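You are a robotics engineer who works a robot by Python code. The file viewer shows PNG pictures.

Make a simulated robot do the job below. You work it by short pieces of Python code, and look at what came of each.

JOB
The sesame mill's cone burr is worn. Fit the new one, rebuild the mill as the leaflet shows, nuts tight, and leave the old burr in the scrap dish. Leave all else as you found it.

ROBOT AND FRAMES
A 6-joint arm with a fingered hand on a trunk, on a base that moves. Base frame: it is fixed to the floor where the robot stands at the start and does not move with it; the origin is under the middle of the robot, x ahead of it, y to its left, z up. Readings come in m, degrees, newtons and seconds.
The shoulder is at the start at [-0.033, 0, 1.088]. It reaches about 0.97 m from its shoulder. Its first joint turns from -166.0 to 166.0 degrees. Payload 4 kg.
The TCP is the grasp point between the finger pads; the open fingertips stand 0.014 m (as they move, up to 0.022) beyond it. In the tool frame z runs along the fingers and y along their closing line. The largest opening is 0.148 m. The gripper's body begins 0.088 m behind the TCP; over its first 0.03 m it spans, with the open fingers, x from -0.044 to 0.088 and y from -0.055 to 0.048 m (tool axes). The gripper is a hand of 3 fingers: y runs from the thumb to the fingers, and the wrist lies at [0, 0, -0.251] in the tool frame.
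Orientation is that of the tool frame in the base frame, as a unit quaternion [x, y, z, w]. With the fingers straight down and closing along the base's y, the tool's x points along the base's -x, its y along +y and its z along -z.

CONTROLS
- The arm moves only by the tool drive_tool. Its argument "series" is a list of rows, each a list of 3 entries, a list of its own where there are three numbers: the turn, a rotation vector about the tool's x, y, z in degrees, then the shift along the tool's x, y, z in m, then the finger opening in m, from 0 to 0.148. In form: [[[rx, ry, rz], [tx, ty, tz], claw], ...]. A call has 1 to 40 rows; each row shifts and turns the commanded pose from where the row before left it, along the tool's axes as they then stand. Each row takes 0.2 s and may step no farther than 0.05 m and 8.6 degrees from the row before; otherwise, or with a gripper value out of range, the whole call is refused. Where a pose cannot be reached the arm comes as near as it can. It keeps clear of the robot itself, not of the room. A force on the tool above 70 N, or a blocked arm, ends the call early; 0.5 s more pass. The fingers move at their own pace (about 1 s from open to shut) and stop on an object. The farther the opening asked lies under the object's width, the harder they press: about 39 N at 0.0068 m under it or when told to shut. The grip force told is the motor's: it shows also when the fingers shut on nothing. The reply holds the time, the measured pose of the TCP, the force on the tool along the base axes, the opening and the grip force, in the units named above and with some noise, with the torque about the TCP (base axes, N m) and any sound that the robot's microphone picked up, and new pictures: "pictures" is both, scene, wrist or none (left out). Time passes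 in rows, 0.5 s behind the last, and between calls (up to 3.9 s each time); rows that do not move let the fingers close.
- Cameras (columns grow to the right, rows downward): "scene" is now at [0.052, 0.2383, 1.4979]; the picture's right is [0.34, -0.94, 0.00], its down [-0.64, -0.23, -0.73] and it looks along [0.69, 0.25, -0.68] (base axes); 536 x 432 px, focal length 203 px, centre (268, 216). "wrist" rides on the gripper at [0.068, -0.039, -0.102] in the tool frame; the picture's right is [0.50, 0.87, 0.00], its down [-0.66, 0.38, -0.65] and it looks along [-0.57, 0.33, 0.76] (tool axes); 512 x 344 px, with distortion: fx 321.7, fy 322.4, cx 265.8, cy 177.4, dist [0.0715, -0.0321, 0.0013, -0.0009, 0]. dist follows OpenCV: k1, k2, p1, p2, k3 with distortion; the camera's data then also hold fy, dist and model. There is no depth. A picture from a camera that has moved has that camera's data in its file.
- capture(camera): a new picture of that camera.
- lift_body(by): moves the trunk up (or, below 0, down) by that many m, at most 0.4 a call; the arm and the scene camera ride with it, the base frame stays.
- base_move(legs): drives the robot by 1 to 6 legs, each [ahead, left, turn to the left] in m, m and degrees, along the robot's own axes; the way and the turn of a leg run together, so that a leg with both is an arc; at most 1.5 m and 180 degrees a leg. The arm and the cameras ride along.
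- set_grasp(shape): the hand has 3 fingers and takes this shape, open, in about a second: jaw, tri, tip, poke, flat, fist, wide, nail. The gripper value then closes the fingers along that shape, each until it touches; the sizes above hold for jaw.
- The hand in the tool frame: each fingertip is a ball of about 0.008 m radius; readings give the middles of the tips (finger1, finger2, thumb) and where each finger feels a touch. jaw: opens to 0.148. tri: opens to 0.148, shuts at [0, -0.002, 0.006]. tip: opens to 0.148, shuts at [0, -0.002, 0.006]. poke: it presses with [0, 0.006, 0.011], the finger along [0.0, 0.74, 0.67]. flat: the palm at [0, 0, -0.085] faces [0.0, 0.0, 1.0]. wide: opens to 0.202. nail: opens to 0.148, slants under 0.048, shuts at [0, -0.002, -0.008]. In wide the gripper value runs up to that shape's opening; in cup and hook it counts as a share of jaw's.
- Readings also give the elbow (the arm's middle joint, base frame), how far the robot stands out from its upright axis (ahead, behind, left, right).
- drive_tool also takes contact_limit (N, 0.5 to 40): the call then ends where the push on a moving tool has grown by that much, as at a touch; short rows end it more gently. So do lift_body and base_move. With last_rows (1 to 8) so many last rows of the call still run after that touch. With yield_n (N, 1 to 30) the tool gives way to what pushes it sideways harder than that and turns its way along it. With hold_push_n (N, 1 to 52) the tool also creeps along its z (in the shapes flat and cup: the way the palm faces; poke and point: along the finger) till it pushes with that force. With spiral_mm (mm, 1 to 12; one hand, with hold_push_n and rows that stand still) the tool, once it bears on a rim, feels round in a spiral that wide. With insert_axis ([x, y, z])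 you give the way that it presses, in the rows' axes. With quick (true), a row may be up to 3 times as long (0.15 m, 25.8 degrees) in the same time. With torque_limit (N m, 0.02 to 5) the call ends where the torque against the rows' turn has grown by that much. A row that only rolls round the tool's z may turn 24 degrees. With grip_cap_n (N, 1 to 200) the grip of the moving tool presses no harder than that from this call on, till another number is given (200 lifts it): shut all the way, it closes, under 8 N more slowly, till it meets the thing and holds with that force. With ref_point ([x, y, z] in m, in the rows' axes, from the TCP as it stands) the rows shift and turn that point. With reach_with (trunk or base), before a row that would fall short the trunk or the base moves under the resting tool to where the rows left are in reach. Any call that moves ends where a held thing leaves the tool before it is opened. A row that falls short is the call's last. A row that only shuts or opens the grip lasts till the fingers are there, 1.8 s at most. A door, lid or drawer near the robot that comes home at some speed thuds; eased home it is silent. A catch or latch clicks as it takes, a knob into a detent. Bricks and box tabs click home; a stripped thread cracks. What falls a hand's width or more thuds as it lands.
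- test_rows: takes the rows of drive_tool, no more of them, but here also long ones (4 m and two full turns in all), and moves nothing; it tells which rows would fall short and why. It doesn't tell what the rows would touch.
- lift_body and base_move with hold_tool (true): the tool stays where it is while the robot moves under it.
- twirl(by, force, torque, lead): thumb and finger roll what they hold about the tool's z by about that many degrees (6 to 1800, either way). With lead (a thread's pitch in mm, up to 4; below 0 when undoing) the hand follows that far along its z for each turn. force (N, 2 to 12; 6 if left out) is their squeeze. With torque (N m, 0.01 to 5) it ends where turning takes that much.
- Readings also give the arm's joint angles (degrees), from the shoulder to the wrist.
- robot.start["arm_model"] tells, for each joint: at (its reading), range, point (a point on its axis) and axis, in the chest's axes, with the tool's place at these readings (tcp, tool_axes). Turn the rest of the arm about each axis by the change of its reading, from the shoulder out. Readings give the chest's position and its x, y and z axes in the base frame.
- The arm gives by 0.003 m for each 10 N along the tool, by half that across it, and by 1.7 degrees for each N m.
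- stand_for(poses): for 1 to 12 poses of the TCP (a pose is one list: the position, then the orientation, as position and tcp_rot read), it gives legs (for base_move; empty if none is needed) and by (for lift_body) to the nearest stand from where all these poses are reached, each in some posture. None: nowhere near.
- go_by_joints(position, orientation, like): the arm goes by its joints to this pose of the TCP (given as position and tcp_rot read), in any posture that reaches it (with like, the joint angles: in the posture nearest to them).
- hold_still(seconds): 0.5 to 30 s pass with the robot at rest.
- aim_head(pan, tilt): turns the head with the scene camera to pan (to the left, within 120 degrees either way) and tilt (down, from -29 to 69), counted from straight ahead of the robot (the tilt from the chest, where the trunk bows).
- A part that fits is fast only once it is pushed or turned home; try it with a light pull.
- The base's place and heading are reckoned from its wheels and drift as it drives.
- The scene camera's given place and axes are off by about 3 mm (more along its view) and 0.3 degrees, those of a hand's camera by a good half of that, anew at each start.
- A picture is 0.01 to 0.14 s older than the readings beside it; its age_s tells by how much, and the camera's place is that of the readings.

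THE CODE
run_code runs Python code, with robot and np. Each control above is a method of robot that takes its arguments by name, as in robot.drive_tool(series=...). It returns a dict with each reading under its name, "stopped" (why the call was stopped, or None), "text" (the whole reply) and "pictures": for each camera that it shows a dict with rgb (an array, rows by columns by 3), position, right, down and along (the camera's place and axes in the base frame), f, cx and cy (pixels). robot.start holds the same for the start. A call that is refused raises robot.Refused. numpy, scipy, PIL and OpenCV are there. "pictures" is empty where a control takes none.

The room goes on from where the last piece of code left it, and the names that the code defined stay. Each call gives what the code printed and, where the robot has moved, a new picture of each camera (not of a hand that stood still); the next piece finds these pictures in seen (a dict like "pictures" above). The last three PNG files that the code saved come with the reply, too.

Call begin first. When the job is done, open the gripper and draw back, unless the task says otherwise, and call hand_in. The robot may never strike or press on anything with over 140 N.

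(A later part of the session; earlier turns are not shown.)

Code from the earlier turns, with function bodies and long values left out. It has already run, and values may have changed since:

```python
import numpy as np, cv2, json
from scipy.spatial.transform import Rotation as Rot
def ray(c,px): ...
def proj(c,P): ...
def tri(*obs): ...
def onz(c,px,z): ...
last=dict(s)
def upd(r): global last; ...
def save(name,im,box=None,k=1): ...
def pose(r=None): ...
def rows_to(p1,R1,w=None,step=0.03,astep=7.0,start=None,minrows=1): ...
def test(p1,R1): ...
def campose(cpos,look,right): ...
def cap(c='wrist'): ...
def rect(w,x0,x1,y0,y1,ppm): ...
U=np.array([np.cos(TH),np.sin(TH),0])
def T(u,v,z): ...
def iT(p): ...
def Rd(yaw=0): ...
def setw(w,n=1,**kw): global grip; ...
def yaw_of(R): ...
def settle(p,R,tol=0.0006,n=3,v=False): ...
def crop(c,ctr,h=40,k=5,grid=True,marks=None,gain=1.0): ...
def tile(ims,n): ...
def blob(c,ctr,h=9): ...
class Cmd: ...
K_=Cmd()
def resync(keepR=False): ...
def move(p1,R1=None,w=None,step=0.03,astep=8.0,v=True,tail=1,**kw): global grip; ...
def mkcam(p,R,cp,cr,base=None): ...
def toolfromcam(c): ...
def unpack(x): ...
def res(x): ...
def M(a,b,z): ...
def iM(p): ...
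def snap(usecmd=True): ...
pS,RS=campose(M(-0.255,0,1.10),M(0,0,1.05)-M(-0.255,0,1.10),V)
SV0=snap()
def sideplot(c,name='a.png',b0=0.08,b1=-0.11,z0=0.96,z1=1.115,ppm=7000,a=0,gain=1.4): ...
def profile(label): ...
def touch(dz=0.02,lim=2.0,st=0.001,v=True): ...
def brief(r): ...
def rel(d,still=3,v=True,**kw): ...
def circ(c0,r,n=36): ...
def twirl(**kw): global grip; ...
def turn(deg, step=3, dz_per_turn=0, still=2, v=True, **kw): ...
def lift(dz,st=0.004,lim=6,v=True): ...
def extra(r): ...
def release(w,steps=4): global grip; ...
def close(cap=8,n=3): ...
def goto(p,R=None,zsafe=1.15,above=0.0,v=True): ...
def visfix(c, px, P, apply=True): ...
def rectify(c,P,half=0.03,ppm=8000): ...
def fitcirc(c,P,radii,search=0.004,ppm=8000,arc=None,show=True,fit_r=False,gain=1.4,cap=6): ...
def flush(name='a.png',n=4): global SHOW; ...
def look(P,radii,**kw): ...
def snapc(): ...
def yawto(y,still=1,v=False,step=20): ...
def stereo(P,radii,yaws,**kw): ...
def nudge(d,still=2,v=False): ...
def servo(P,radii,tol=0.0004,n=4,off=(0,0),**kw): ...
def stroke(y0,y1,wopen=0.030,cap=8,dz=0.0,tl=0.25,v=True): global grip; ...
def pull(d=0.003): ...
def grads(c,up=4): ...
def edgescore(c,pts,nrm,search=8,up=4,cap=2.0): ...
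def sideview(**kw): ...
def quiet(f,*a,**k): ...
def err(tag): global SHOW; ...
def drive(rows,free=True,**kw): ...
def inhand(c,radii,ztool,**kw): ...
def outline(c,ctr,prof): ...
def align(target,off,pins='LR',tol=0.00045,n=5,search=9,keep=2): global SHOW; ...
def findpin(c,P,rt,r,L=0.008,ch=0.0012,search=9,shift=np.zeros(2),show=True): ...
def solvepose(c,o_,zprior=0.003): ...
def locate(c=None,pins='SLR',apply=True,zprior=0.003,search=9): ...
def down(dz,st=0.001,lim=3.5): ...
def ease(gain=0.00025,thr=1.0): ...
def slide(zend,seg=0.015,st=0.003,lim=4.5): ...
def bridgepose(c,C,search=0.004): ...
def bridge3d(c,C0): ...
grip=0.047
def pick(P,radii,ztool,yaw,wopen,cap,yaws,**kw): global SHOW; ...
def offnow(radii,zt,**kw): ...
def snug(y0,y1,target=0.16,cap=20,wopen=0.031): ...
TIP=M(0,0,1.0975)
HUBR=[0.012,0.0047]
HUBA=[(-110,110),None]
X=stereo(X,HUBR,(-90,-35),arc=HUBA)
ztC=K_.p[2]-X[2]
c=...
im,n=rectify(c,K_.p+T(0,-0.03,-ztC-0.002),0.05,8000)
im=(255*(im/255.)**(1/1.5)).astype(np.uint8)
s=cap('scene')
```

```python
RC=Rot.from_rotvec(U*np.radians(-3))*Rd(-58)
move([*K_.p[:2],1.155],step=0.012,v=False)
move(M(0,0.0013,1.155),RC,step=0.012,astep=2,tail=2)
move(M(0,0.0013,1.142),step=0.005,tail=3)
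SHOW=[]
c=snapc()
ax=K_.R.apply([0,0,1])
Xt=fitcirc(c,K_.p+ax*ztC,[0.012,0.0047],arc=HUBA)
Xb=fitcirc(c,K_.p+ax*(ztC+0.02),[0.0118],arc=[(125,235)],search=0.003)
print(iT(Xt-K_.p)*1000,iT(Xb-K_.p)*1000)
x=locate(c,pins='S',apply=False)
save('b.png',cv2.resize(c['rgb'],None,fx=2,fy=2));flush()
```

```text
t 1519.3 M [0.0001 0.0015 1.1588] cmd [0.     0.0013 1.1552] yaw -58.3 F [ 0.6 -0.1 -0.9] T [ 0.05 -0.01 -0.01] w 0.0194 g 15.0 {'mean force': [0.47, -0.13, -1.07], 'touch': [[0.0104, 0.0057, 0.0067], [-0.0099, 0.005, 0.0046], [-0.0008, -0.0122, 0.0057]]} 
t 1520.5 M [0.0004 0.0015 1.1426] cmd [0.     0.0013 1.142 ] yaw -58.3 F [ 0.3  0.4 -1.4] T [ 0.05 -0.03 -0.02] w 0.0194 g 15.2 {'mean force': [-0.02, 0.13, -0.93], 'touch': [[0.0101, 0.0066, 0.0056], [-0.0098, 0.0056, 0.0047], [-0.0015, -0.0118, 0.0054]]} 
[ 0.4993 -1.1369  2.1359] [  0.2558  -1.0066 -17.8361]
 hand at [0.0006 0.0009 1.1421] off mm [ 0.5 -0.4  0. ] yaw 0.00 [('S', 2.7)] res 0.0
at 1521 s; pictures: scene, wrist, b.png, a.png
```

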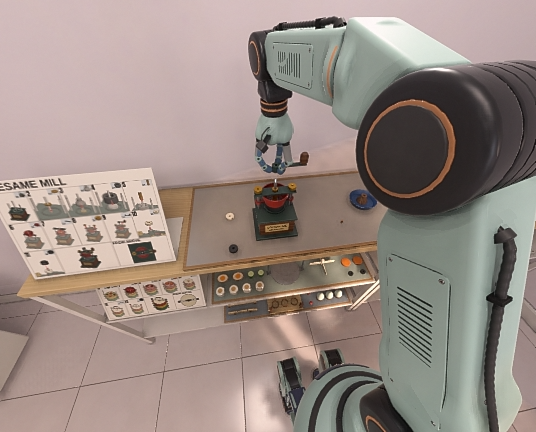

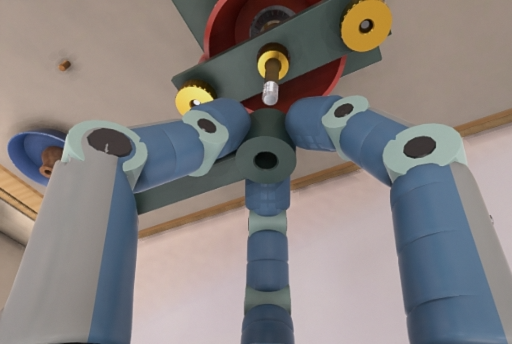

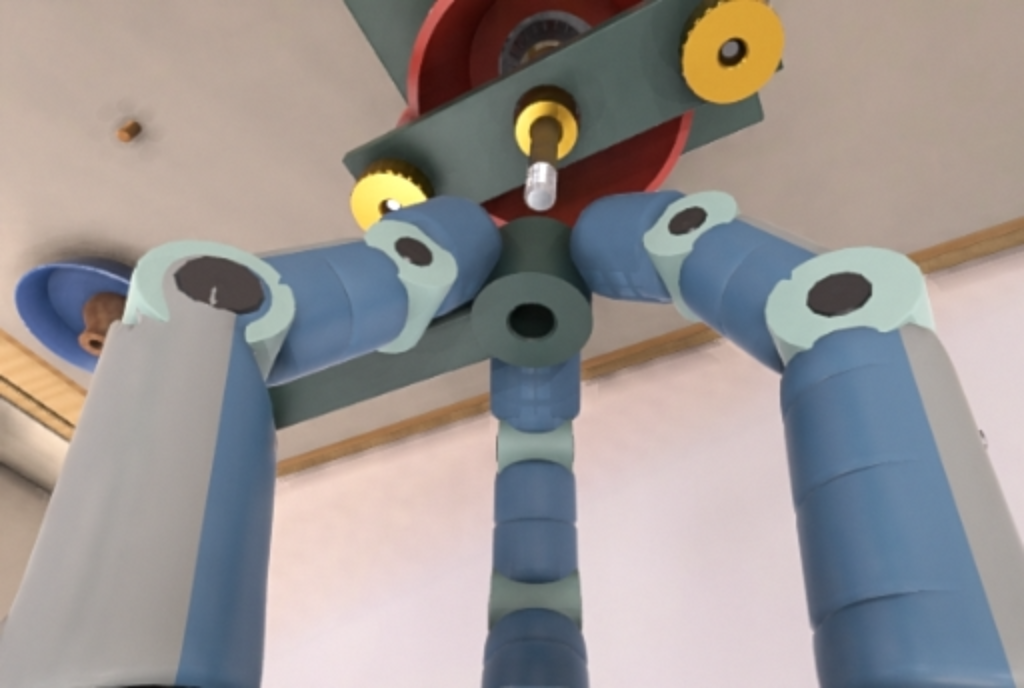

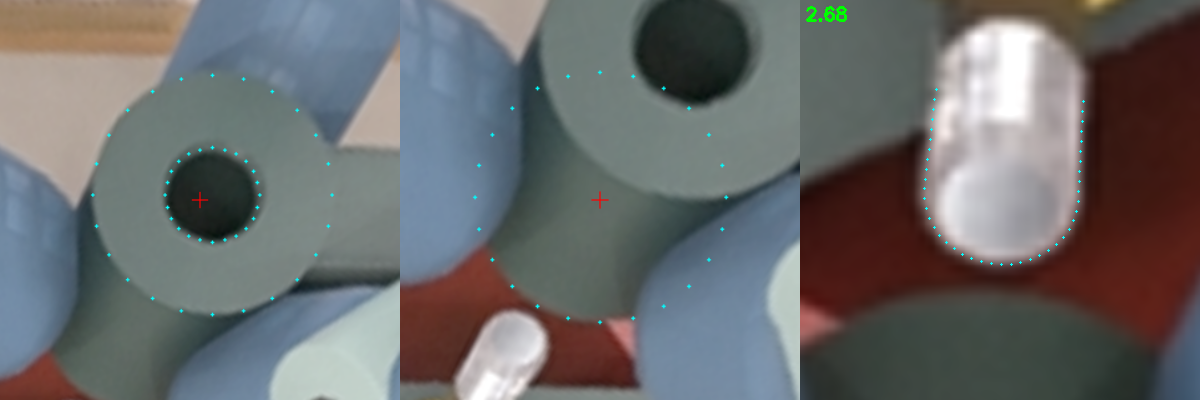

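```python
offC=T(0.0003,-0.00105,0)
e=align(TIP,offC,pins='S',tol=0.0004,n=4)
sp=down(K_.p[2]-1.119,st=0.003,lim=3)
if not sp: sp=down(0.010,st=0.001,lim=3)
c=snapc();save('b.png',cv2.resize(c['rgb'],None,fx=2,fy=2))
```

```text
hand at [0.0006 0.0009 1.1421] off mm [ 0.5 -0.4  0. ] yaw 0.00 [('S', 2.7)] res 0.0 
  part off the pin mm [ 0.91 -0.16]
 hand at [-0.0008  0.0002  1.1421] off mm [-0.1 -1.2  0. ] yaw -0.00 [('S', 2.5)] res 0.0 
  part off the pin mm [-0.5  -0.81]
 hand at [-0.      0.0011  1.1421] off mm [ 0.3 -1.   0. ] yaw 0.00 [('S', 2.6)] res 0.0 
  part off the pin mm [0.31 0.05]
t 1524.5 M [0.0011 0.0017 1.1177] cmd [0.0001 0.0011 1.118 ] yaw -58.3 F [-0.4  0.5 -1.5] T [ 0.05 -0.03  0.  ] w 0.0194 g 14.8 {'mean force': [0.03, 0.16, -0.71], 'touch': [[0.0105, 0.0057, 0.0062], [-0.0098, 0.0049, 0.0051], [-0.0018, -0.0122, 0.0048]]} 
t 1527.6 M [-0.0004  0.002   1.1073] cmd [0.0001 0.0011 1.108 ] yaw -58.3 F [ 0.3  0.2 -2.4] T [ 0.04 -0.02 -0.03] w 0.0193 g 14.3 {'mean force': [-0.22, 0.11, -0.98], 'touch': [[0.0098, 0.0055, 0.0066], [-0.0103, 0.0045, 0.0053], [-0.0011, -0.0122, 0.0053]]}
at 1528 s; pictures: scene, wrist, b.png
```

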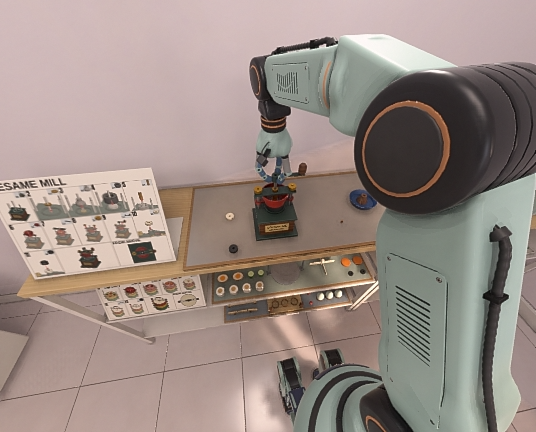

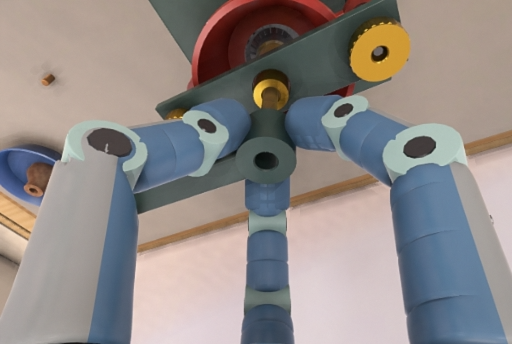

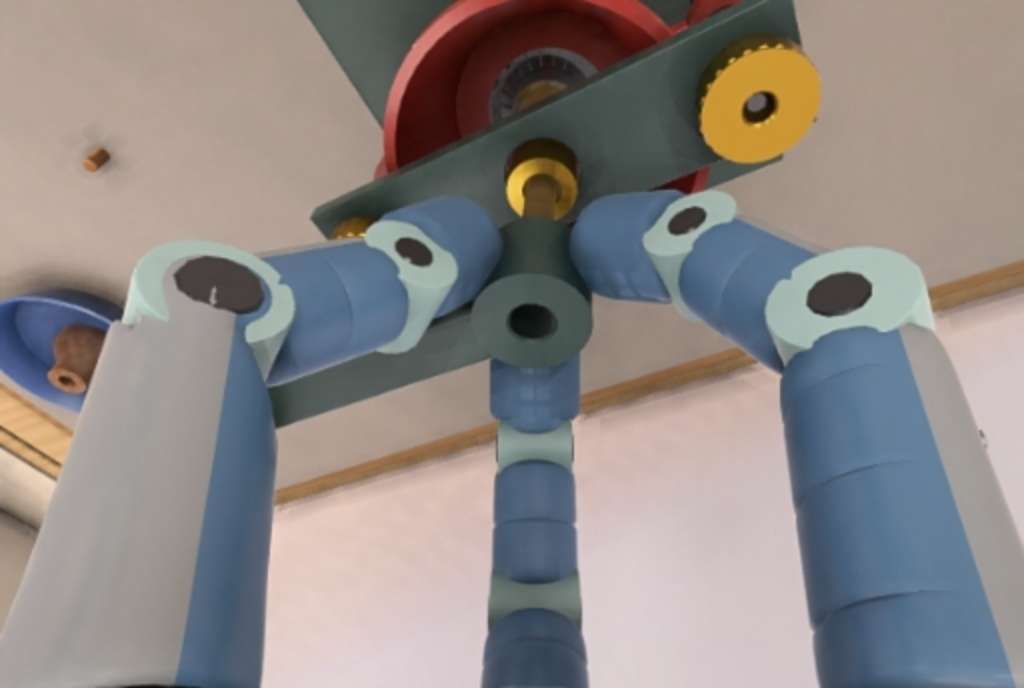

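```python
sp=slide(1.080,seg=0.010,st=0.002,lim=4)
if not sp: ease();sp=down(0.007,st=0.001,lim=2.5)
c=snapc();save('b.png',cv2.resize(c['rgb'],None,fx=2,fy=2))
```

```text
t 1529.7 M [0.0011 0.0002 1.0987] cmd [0.0001 0.0011 1.098 ] yaw -58.3 F [ 0.  -0.5 -1.4] T [0.05 0.03 0.  ] w 0.0198 g 15.2 {'mean force': [-0.19, -0.12, -1.07], 'touch': [[0.0097, 0.0063, 0.0059], [-0.0099, 0.005, 0.0048], [-0.0009, -0.0122, 0.0051]]} 
t 1531.7 M [0.001  0.0012 1.0891] cmd [0.0001 0.0011 1.088 ] yaw -58.2 F [ 0.4  0.1 -1.2] T [ 0.04 -0.01  0.01] w 0.0198 g 14.9 {'mean force': [-0.34, -0.44, -1.2], 'touch': [[0.0105, 0.0059, 0.0057], [-0.0103, 0.0045, 0.0056], [-0.0012, -0.012, 0.0045]]} 
t 1533.7 M [-0.0001  0.0015  1.0802] cmd [0.0001 0.0011 1.08  ] yaw -58.2 F [ 0.4 -0.2 -1.1] T [ 0.08 -0.01  0.03] w 0.0207 g 14.8 {'mean force': [0.08, -0.09, -1.1], 'touch': [[0.0093, 0.0071, 0.0061], [-0.0107, 0.0055, 0.0059], [-0.0012, -0.0109, 0.005]]} 
t 1536.7 M [0.0003 0.0017 1.0762] cmd [0.0001 0.0011 1.0757] yaw -58.3 F [-2.1  0.8 -1.5] T [0.07 0.04 0.  ] w 0.0203 g 14.6 {'mean force': [-2.33, -0.82, -1.94], 'touch': [[0.0092, 0.0064, 0.0067], [-0.0097, 0.0048, 0.0051], [0.0001, -0.0119, 0.005]]} 
   STOPPED: stopped in row 7: the force on the tool changed by as much as was aske {}
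at 1537 s; pictures: scene, wrist, b.png
```

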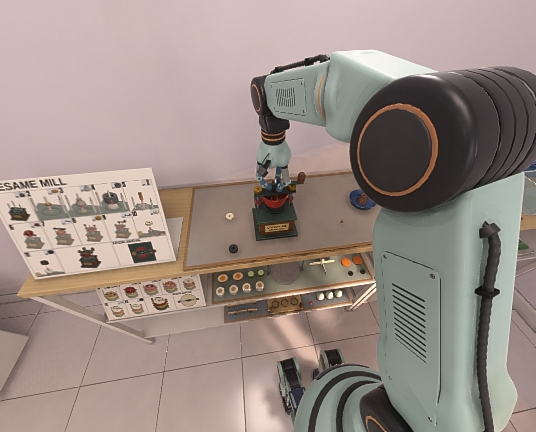

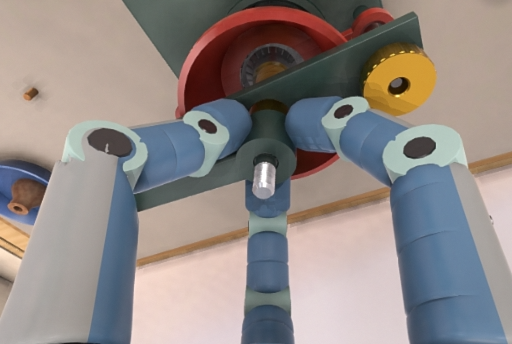

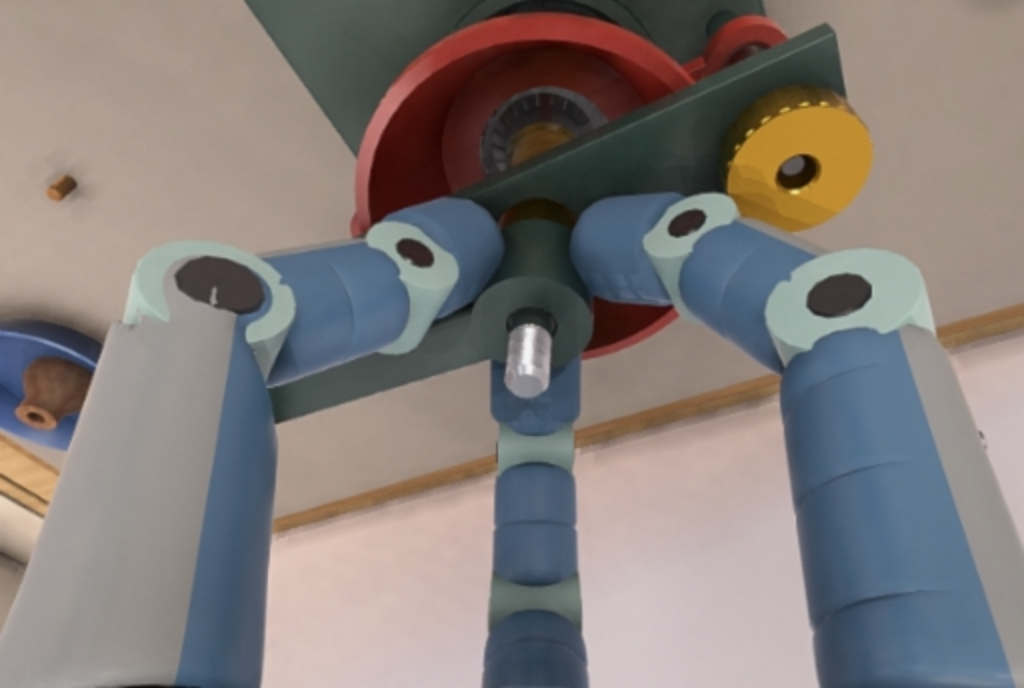

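```python
ease();ease();brief(last)
sp=down(0.003,st=0.0005,lim=2.5)
```

```text
t 1538.9 M [-0.0018  0.0008  1.0765] cmd [-0.001   0.001   1.0757] yaw -58.2 F [ 0.1 -0.4 -1.4] T [ 0.06 -0.03 -0.01] w 0.0201 g 15.1 {'mean force': [-0.06, 0.09, -1.4], 'touch': [[0.0091, 0.0067, 0.0059], [-0.0098, 0.0063, 0.0058], [-0.0012, -0.0114, 0.0049]]} 
t 1541.7 M [-0.0001  0.0002  1.0737] cmd [-0.001   0.001   1.0727] yaw -58.2 F [ 0.7 -0.5 -1.1] T [ 0.06 -0.01  0.03] w 0.0202 g 15.3 {'mean force': [0.03, -0.03, 0.2], 'touch': [[0.0093, 0.0071, 0.0069], [-0.0093, 0.0062, 0.0047], [-0.0013, -0.0106, 0.0052]]}
at 1542 s; pictures: scene, wrist
```

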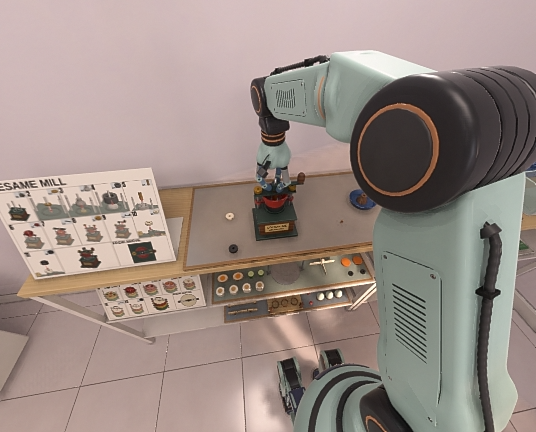

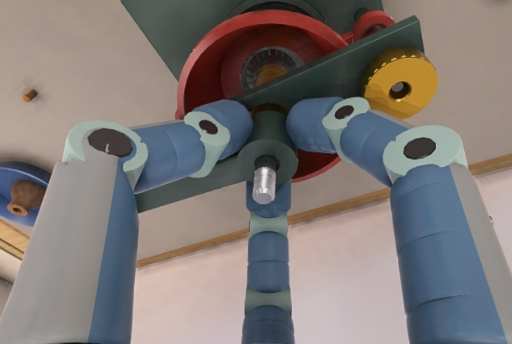

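```python
sp=down(0.001,st=0.0005,lim=2.0)
release(0.032)
lift(0.012,st=0.003,lim=4)
lift(0.045,st=0.008,lim=5)
move(K_.p,Rd(-61),w=0.06,tail=3)
c=snap();SHOW=[]
X=fitcirc(c,M(0,0,1.078),[0.012],arc=[(-110,110)],fit_r=True);print(iM(X))
flush()
```

```text
t 1543.8 M [-0.0001  0.0002  1.0736] cmd [-0.001   0.001   1.0736] yaw -58.2 F [0.2 0.  1.3] T [0.08 0.01 0.  ] w 0.0202 g 14.6 {'mean force': [0.02, -0.09, 0.56], 'touch': [[0.0084, 0.0073, 0.0057], [-0.01, 0.006, 0.0048], [-0.0011, -0.0111, 0.0055]]} 
   STOPPED: stopped in row 2: the force on the tool changed by as much as was aske {}
t 1545.5 M [-0.0001  0.0002  1.0735] cmd [-0.001   0.001   1.0736] yaw -58.3 F [-0.5 -0.2 -0.2] T [ 0.01 -0.01  0.  ] w 0.0327 g 0.2 {'mean force': [0.07, 0.18, 0.35]} 
t 1547.0 M [-0.0013  0.0005  1.087 ] cmd [-0.001   0.001   1.0858] yaw -58.3 F [-0.8  0.2  0.5] T [-0.04  0.02 -0.01] w 0.0327 g 0.1 {'mean force': [-0.15, -0.25, 0.27]} 
t 1549.3 M [-0.0007  0.0017  1.1298] cmd [-0.001   0.0011  1.1307] yaw -58.3 F [ 0.6 -0.1  0.1] T [-0.05  0.01  0.02] w 0.0327 g 0.0 {'mean force': [0.38, 0.04, -0.27]} 
t 1550.2 M [-0.0016  0.0012  1.1305] cmd [-0.0011  0.0011  1.1306] yaw -61.0 F [-0.7  0.2 -0.1] T [-0.02  0.01  0.03] w 0.0611 g 0.1 {'mean force': [0.19, 0.02, -0.31]} 
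radius 0.0122 score 1.29
[ 0.0016 -0.0001  1.078 ]
at 1550 s; pictures: scene, wrist, a.png
```

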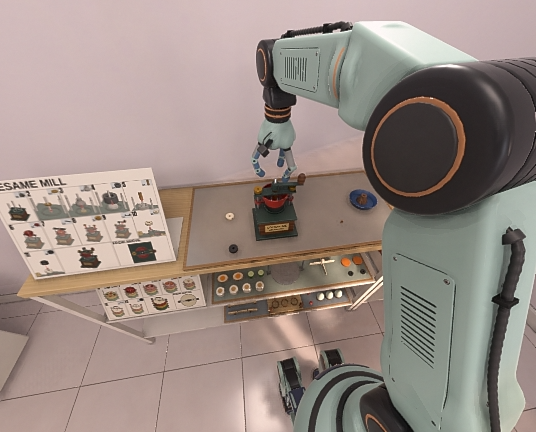

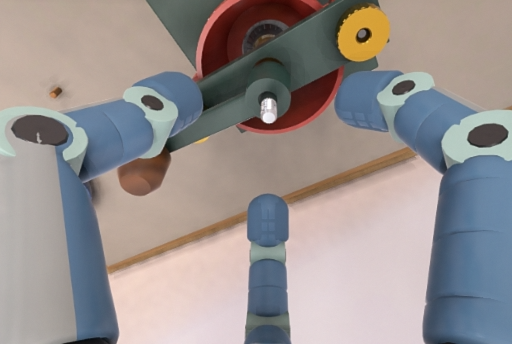

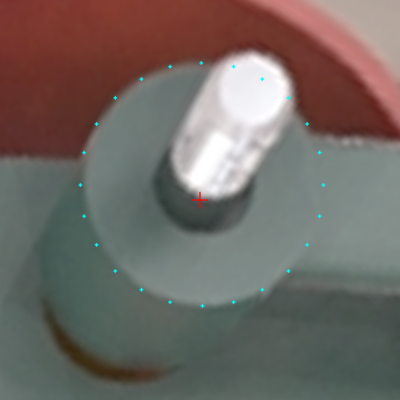

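```python
def sideview():
    move([*K_.p[:2],1.17],v=False)
    move(T(0.50,0.22,1.17),Rd(-30),w=0.148,v=False)
    move(pS,RS,tail=4)
    c=snap()
    A=sideplot(SV0,None,z0=1.03,ppm=6500);B=sideplot(c,None,z0=1.03,ppm=6500)
    save('a.png',np.vstack([A,B]));return c
SV_c=sideview()
```

```text
t 1554.6 M [-0.13   -0.0037  1.065 ] cmd [-0.1304 -0.0028  1.067 ] yaw -37.1 F [ 0.5  0.6 -0.2] T [-0.03  0.02  0.03] w 0.1479 g 0.0 {'mean force': [0.11, 0.56, -0.31]}
at 1555 s; pictures: scene, wrist, a.png
```

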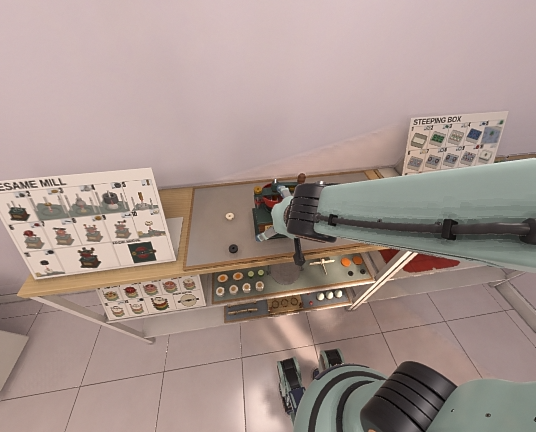

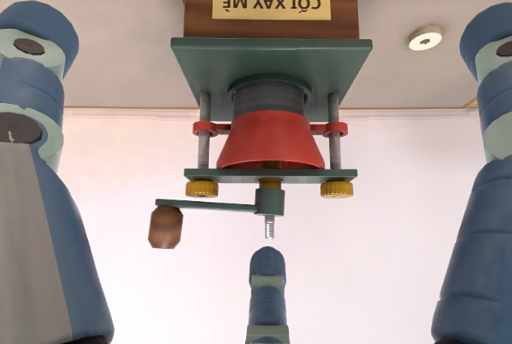

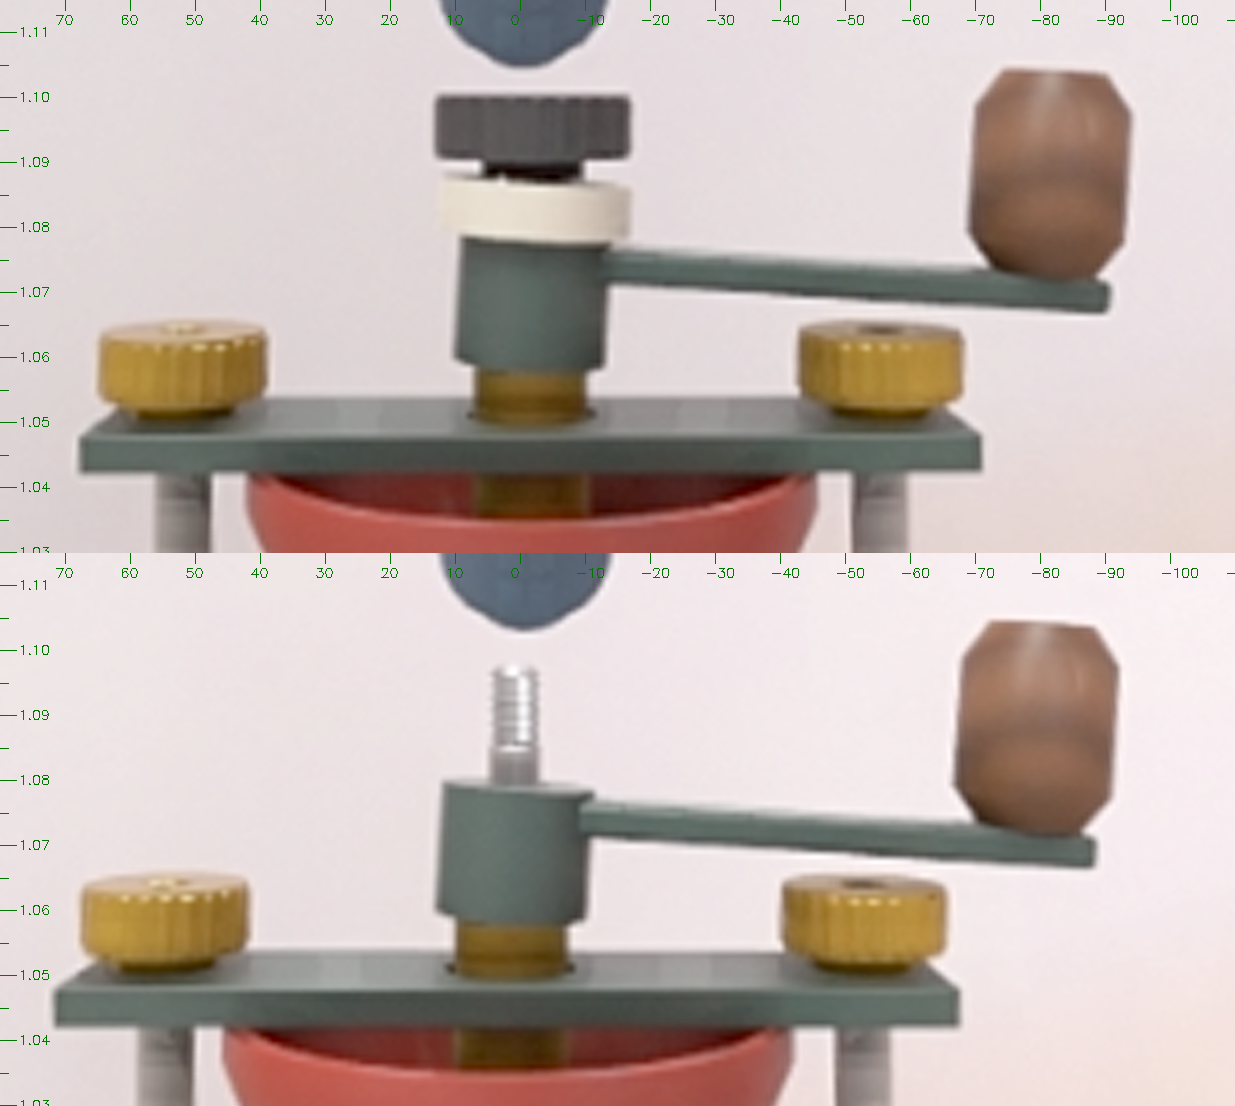

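```python
move(T(0.50,0.22,1.17),Rd(-30),v=False)
setw(0.044,1)
WR=[0.015,0.0047];WA=[(-100,100),None]
P=T(0.705,0.400,0.895)
goto(P+[0,0,0.04],Rd(-60),zsafe=1.16)
SHOW=[]
X=fitcirc(snap(),P,WR,search=0.008,arc=WA,fit_r=True);print(iT(X))
move(X+[0,0,0.021],step=0.008,tail=2,v=False)
X=stereo(X,WR,(-95,-25),arc=WA);yawto(-60);print(iT(X))
flush()
```

```text
t 1563.7 M [0.0444 0.1588 0.9353] cmd [0.0499 0.1634 0.935 ] yaw -59.2 F [ 0.1 -0.4 -0.3] T [ 0.01  0.02 -0.02] w 0.0435 g 0.0 {'mean force': [0.13, 0.03, -0.16]} 
radius 0.0151 score 4.79
[0.706  0.4027 0.895 ]
seen at [0.0537 0.1683 0.8942] res [0.0003, 0.0003] rel. to tool [ 0.0029  0.002  -0.0218]
[0.7086 0.4045 0.8942]
at 1568 s; pictures: scene, wrist, a.png
```

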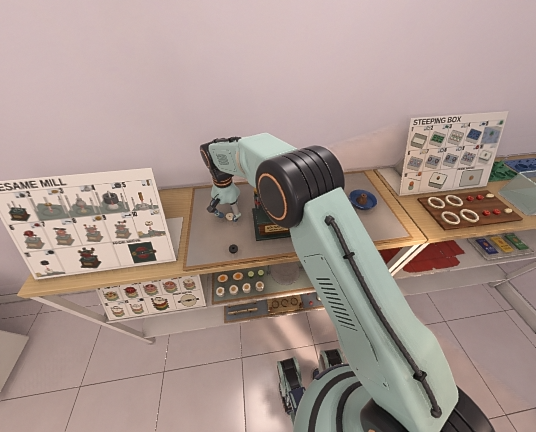

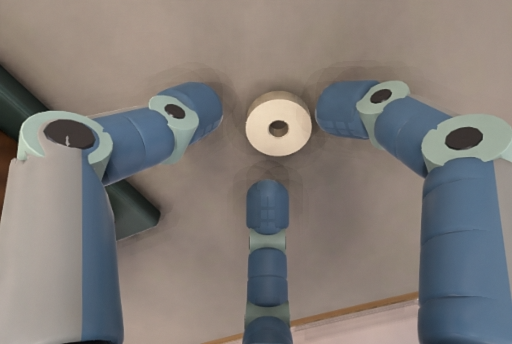

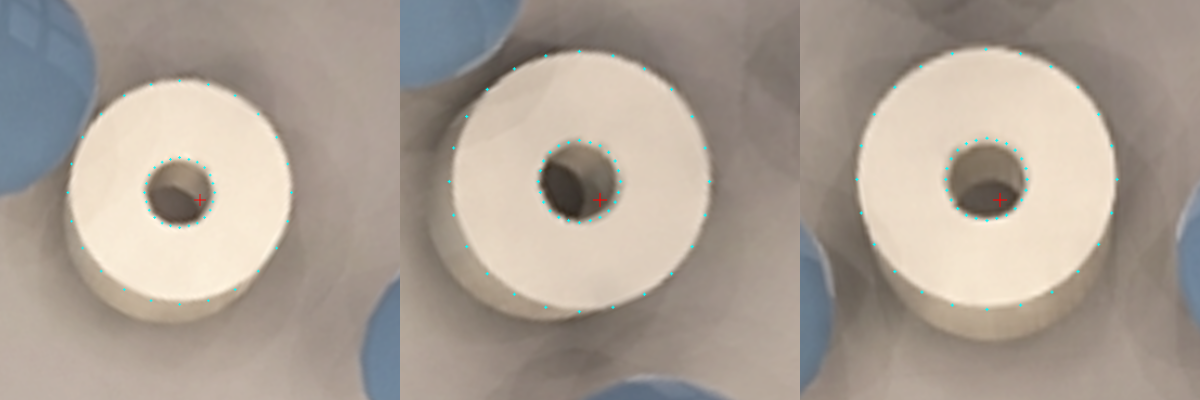

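```python
r=drive([[[0,0,0],[0,0,0],grip]]*4,free=False);brief(r);print(r['text'][-600:])
ps=[np.array(drive([[[0,0,0],[0,0,0],grip]],free=False)['position']) for _ in range(4)];print(iT(np.mean(ps,0)),iT(K_.p))
```

```text
t 1568.7 M [0.0449 0.1605 0.916 ] cmd [0.0509 0.1662 0.916 ] yaw -59.2 F [ 0.4 -0.6  0.1] T [-0.02  0.02 -0.04] w 0.0435 g 0.0 {'mean force': [0.17, 0.07, 0.14]} 
[-0.02, 0.01, -0.04]
gripper_width: 0.0435
grip_force: 0.0
shape: tip
fingertips: [[0.0264, 0.0145, 0.0058], [-0.0249, 0.0148, 0.0067], [0.0005, -0.0299, 0.0059]]
joint angles: [-23.6, 44.3, 0.0, 63.5, -4.0, 63.8, -5.3]
elbow: [0.3039, 0.3717, 1.2848]
joints allow a turn about the tool's z of: [170.0, -160.0]
trunk travel left (down, up): [-0.241, 0.076]
robot x, y, heading: [0.0883, 0.1708, 18.1]
stands out: [0.628, 0.297, 0.346, 0.26]
chest position: [0.0302, 0.1579, 1.0961]
chest axes: [[0.9388, 0.3052, -0.1597], [-0.3092, 0.951, 0.0], [0.1519, 0.0494, 0.9872]]
head pan, tilt: [-10.0, 49.9]
[0.6995 0.397  0.916 ] [0.7057 0.4025 0.916 ]
at 1570 s; pictures: scene, wrist
```

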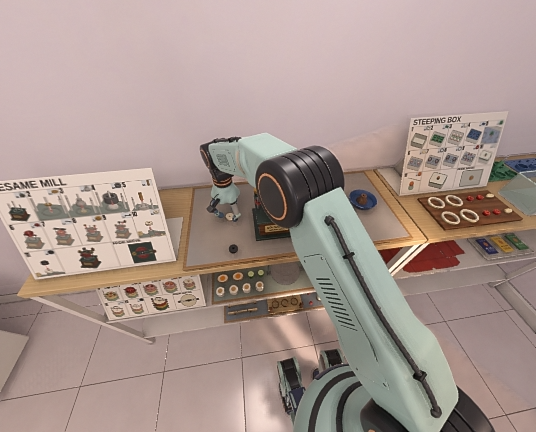

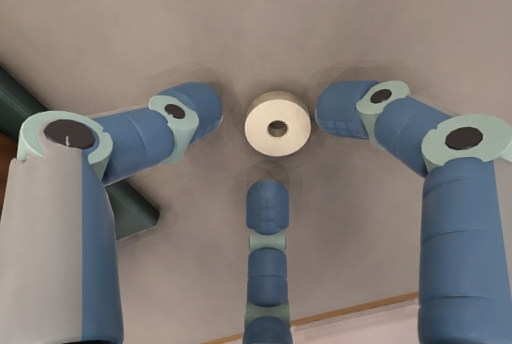

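```python
def avgsync(n=8):
    rs=[drive([[[0,0,0],[0,0,0],grip]],free=False) for _ in range(n)]
    p=np.mean([r['position'] for r in rs],0);R=Rot.from_quat([r['tcp_rot'] for r in rs]).mean()
    print('sync: dp',(iT(p-K_.p)*1000).round(1),'dR',np.degrees((R*K_.R.inv()).as_rotvec()).round(2))
    K_.p=p;K_.R=R;K_.n=n;K_.nr=n
avgsync()
move(K_.p,Rd(-60),tail=2)
SHOW=[]
X=fitcirc(snapc(),K_.p+T(0.003,0.002,-0.0218),WR,search=0.006,arc=WA);print(iT(X),iT(X-K_.p))
move([X[0],X[1],0.908],step=0.003,tail=2,contact_limit=3)
e=servo(X,WR,tol=0.0006,n=3,arc=WA)
flush()
```

```text
sync: dp [-6.2 -5.5  0. ] dR [0.05 0.09 0.83]
t 1573.0 M [0.0466 0.1612 0.9176] cmd [0.0449 0.1605 0.916 ] yaw -60.2 F [0.3 0.1 0. ] T [0.01 0.02 0.01] w 0.0435 g 0.0 {'mean force': [0.02, 0.03, -0.14]} 
[0.7023 0.4003 0.8942] [ 0.0028  0.0033 -0.0218]
t 1574.4 M [0.0478 0.1654 0.9091] cmd [0.0476 0.1641 0.9081] yaw -60.2 F [-0.1  0.3  1.1] T [ 0.02 -0.02 -0.01] w 0.0435 g 0.0 {'mean force': [-0.17, -0.03, -0.23]} 
 offset mm [ 1.16 -1.16]
 offset mm [-0.88  0.31]
 offset mm [ 0.44 -0.12]
at 1576 s; pictures: scene, wrist, a.png
```

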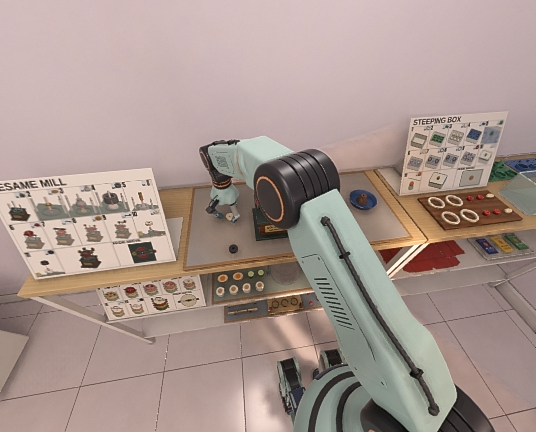

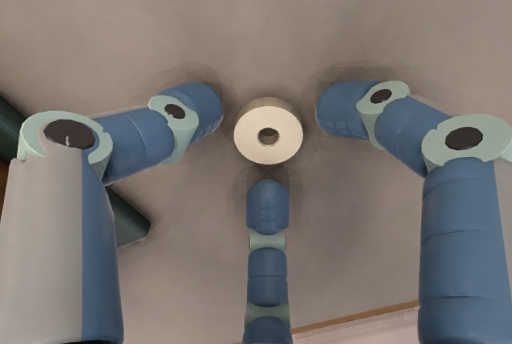

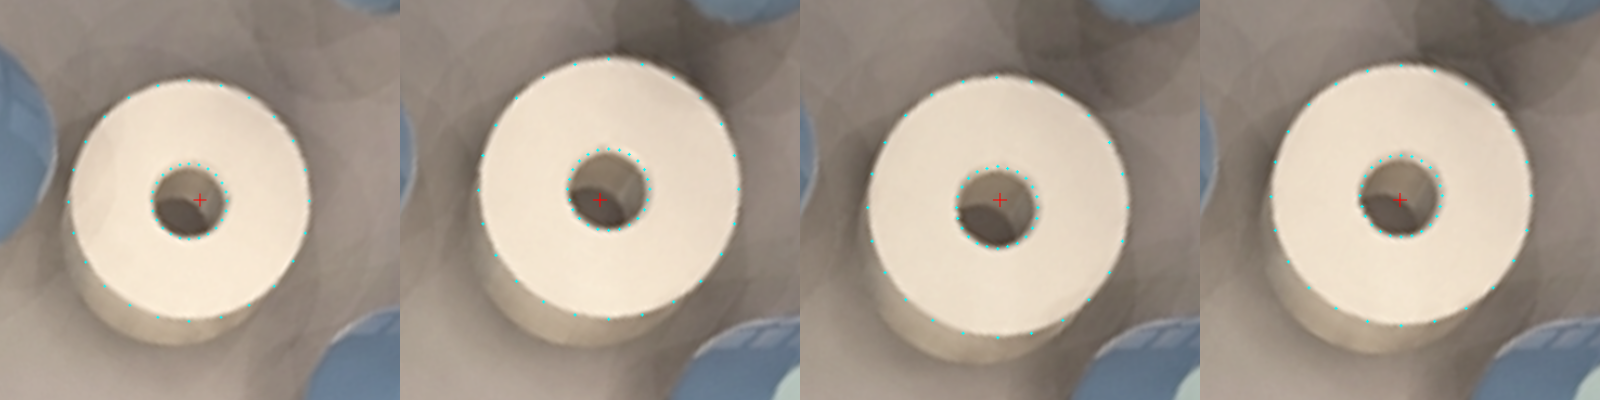

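```python
SHOW=[]
z0=K_.p[2]
down(K_.p[2]-0.9015,st=0.001,lim=2.5)
ztW=K_.p[2]-X[2];print('zt',ztW)
e=servo(np.array([*K_.p[:2],X[2]]),WR,tol=0.0007,n=2,arc=WA)
close(8,4)
r=lift(0.02,st=0.004,lim=6)
c=snapc();dW=inhand(c,WR,ztW,arc=WA,fit_r=True)
save('b.png',cv2.resize(c['rgb'],None,fx=2,fy=2));flush()
```

```text
t 1578.6 M [0.0481 0.1641 0.9034] cmd [0.0478 0.1633 0.9011] yaw -60.2 F [-0.2  0.4  0.5] T [ 0.01 -0.03  0.01] w 0.0463 g 0.1 {'mean force': [-0.09, 0.15, 0.41]} 
zt 0.006922222222222274
 offset mm [-0.63  0.31]
t 1580.1 M [0.048  0.164  0.9033] cmd [0.0478 0.1633 0.9011] yaw -60.2 F [ 0.4  1.  -0.4] T [ 0.01 -0.   -0.02] w 0.0276 g 8.2 {'mean force': [-0.01, 0.19, 0.21], 'touch': [[0.0123, 0.0085, 0.0073], [-0.0123, 0.0072, 0.0069], [-0.0011, -0.0154, 0.0066]]} 
t 1581.7 M [0.0477 0.1635 0.922 ] cmd [0.0478 0.1634 0.9212] yaw -60.2 F [ 0.4 -0.3 -0.4] T [0.02 0.   0.02] w 0.0276 g 7.4 {'mean force': [-0.17, -0.08, 0.3], 'touch': [[0.0118, 0.0082, 0.0067], [-0.0118, 0.007, 0.0064], [-0.0017, -0.0156, 0.0073]]} 
radius 0.0149 score 3.88
in hand (u,v) mm [-1.19  0.31]
at 1582 s; pictures: scene, wrist, b.png, a.png
```

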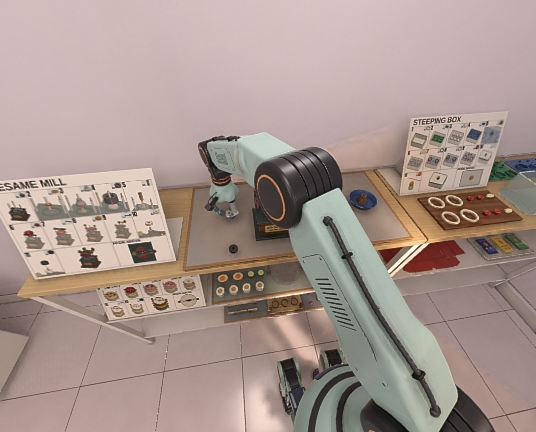

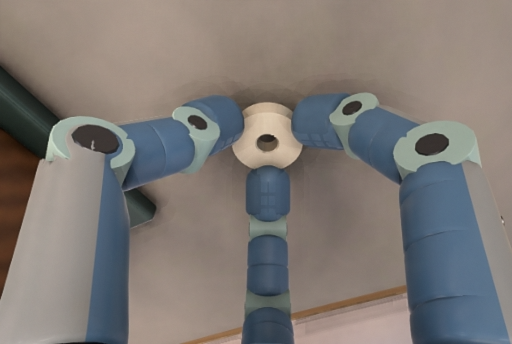

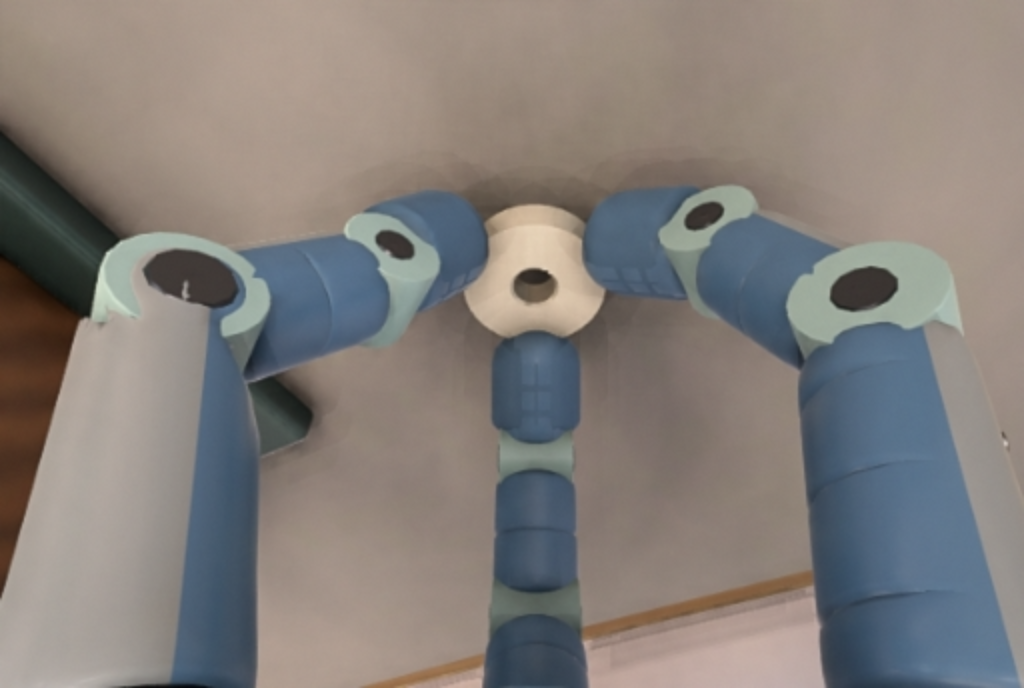

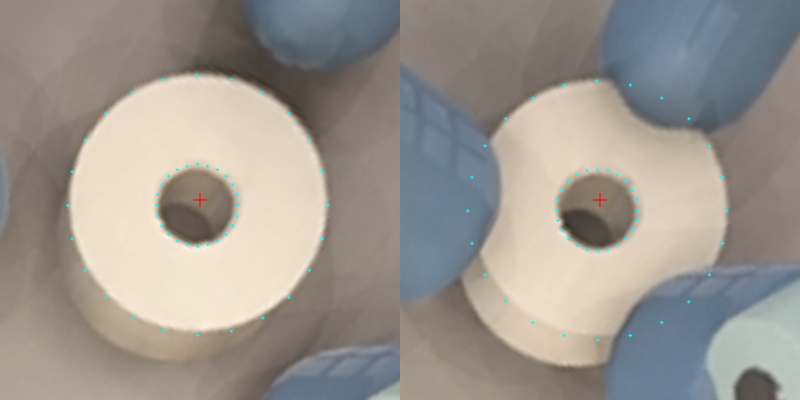

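```python
move([*K_.p[:2],1.15],step=0.015,v=False)
move(M(0.0005,0,1.15),step=0.015,tail=2)
move(M(0.0005,0,1.143),step=0.004,tail=3)
SHOW=[]
ztW=0.0079
c=snapc();dW=inhand(c,WR,ztW,arc=WA,fit_r=True);dW[2]=0
x=locate(c,pins='S',apply=False)
save('b.png',cv2.resize(c['rgb'],None,fx=2,fy=2));flush()
```

```text
t 1588.1 M [-0.0017 -0.0007  1.1503] cmd [-0.0006 -0.0004  1.1502] yaw -60.2 F [ 0.3  0.3 -0.1] T [ 0.02 -0.01 -0.04] w 0.0001 g 8.2 {'mean force': [-0.43, -0.11, 0.35]} 
t 1589.1 M [-0.0002 -0.0001  1.143 ] cmd [ 0.0003 -0.      1.143 ] yaw -60.2 F [0.6 0.8 1. ] T [0.   0.   0.01] w 0.0001 g 7.6 {'mean force': [-0.24, -0.05, 0.16]} 
radius 0.0156 score 1.32
in hand (u,v) mm [-0.81 -0.44]
 hand at [ 0.0002 -0.0004  1.143 ] off mm [-0.1 -0.4  0. ] yaw 0.00 [('S', 2.3)] res 0.0
at 1589 s; pictures: scene, wrist, b.png, a.png
```

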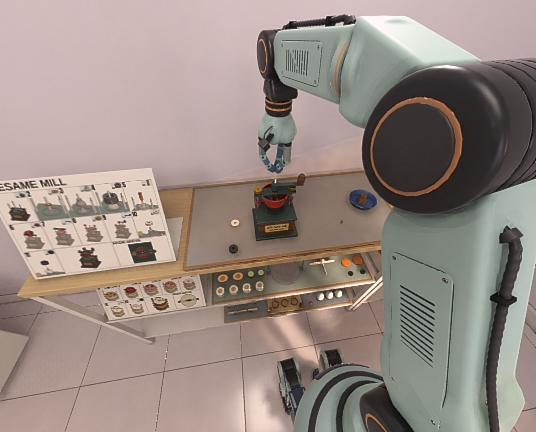

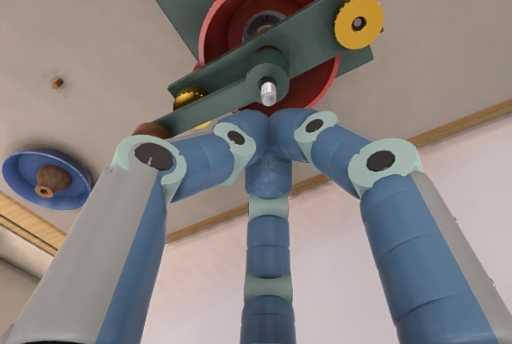

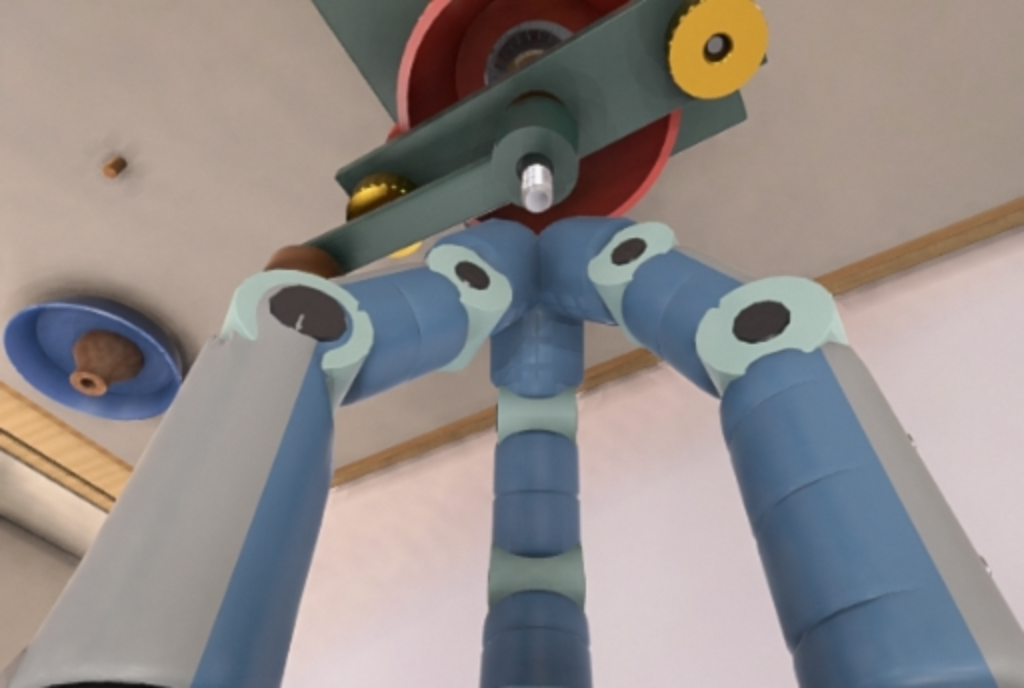

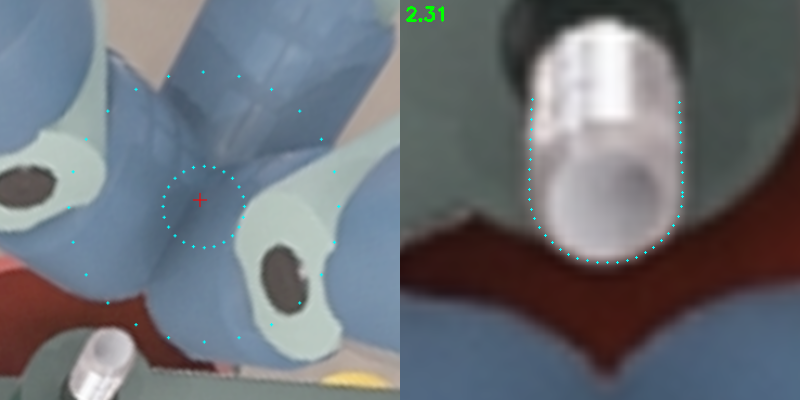

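```python
s=cap('scene')
save('b.png',cv2.resize(s['rgb'][170:280,180:330],None,fx=6,fy=6,interpolation=cv2.INTER_CUBIC))
d=np.array(s['along'])+np.array(s['right'])*(234.5-s['cx'])/s['f']+np.array(s['down'])*(222.5-s['cy'])/s['f']
Pw=np.array(s['position'])+d*(0.895-s['position'][2])/d[2];print(iT(Pw))
move([*K_.p[:2],1.16],v=False);setw(0.044,1)
goto(Pw+[0,0,0.07],Rd(-60),zsafe=1.16)
c=snap();save('a.png',cv2.resize(rectify(c,Pw,0.06)[0],(700,700)))
```

```text
[0.67   0.3831 0.895 ]
t 1594.3 M [0.0181 0.1454 0.9654] cmd [0.0163 0.1456 0.9651] yaw -60.2 F [ 1.4  0.8 -1. ] T [-0.01  0.01  0.  ] w 0.0434 g 0.0 {'mean force': [0.27, 0.3, -0.78]}
at 1594 s; pictures: scene, wrist, b.png, a.png
```

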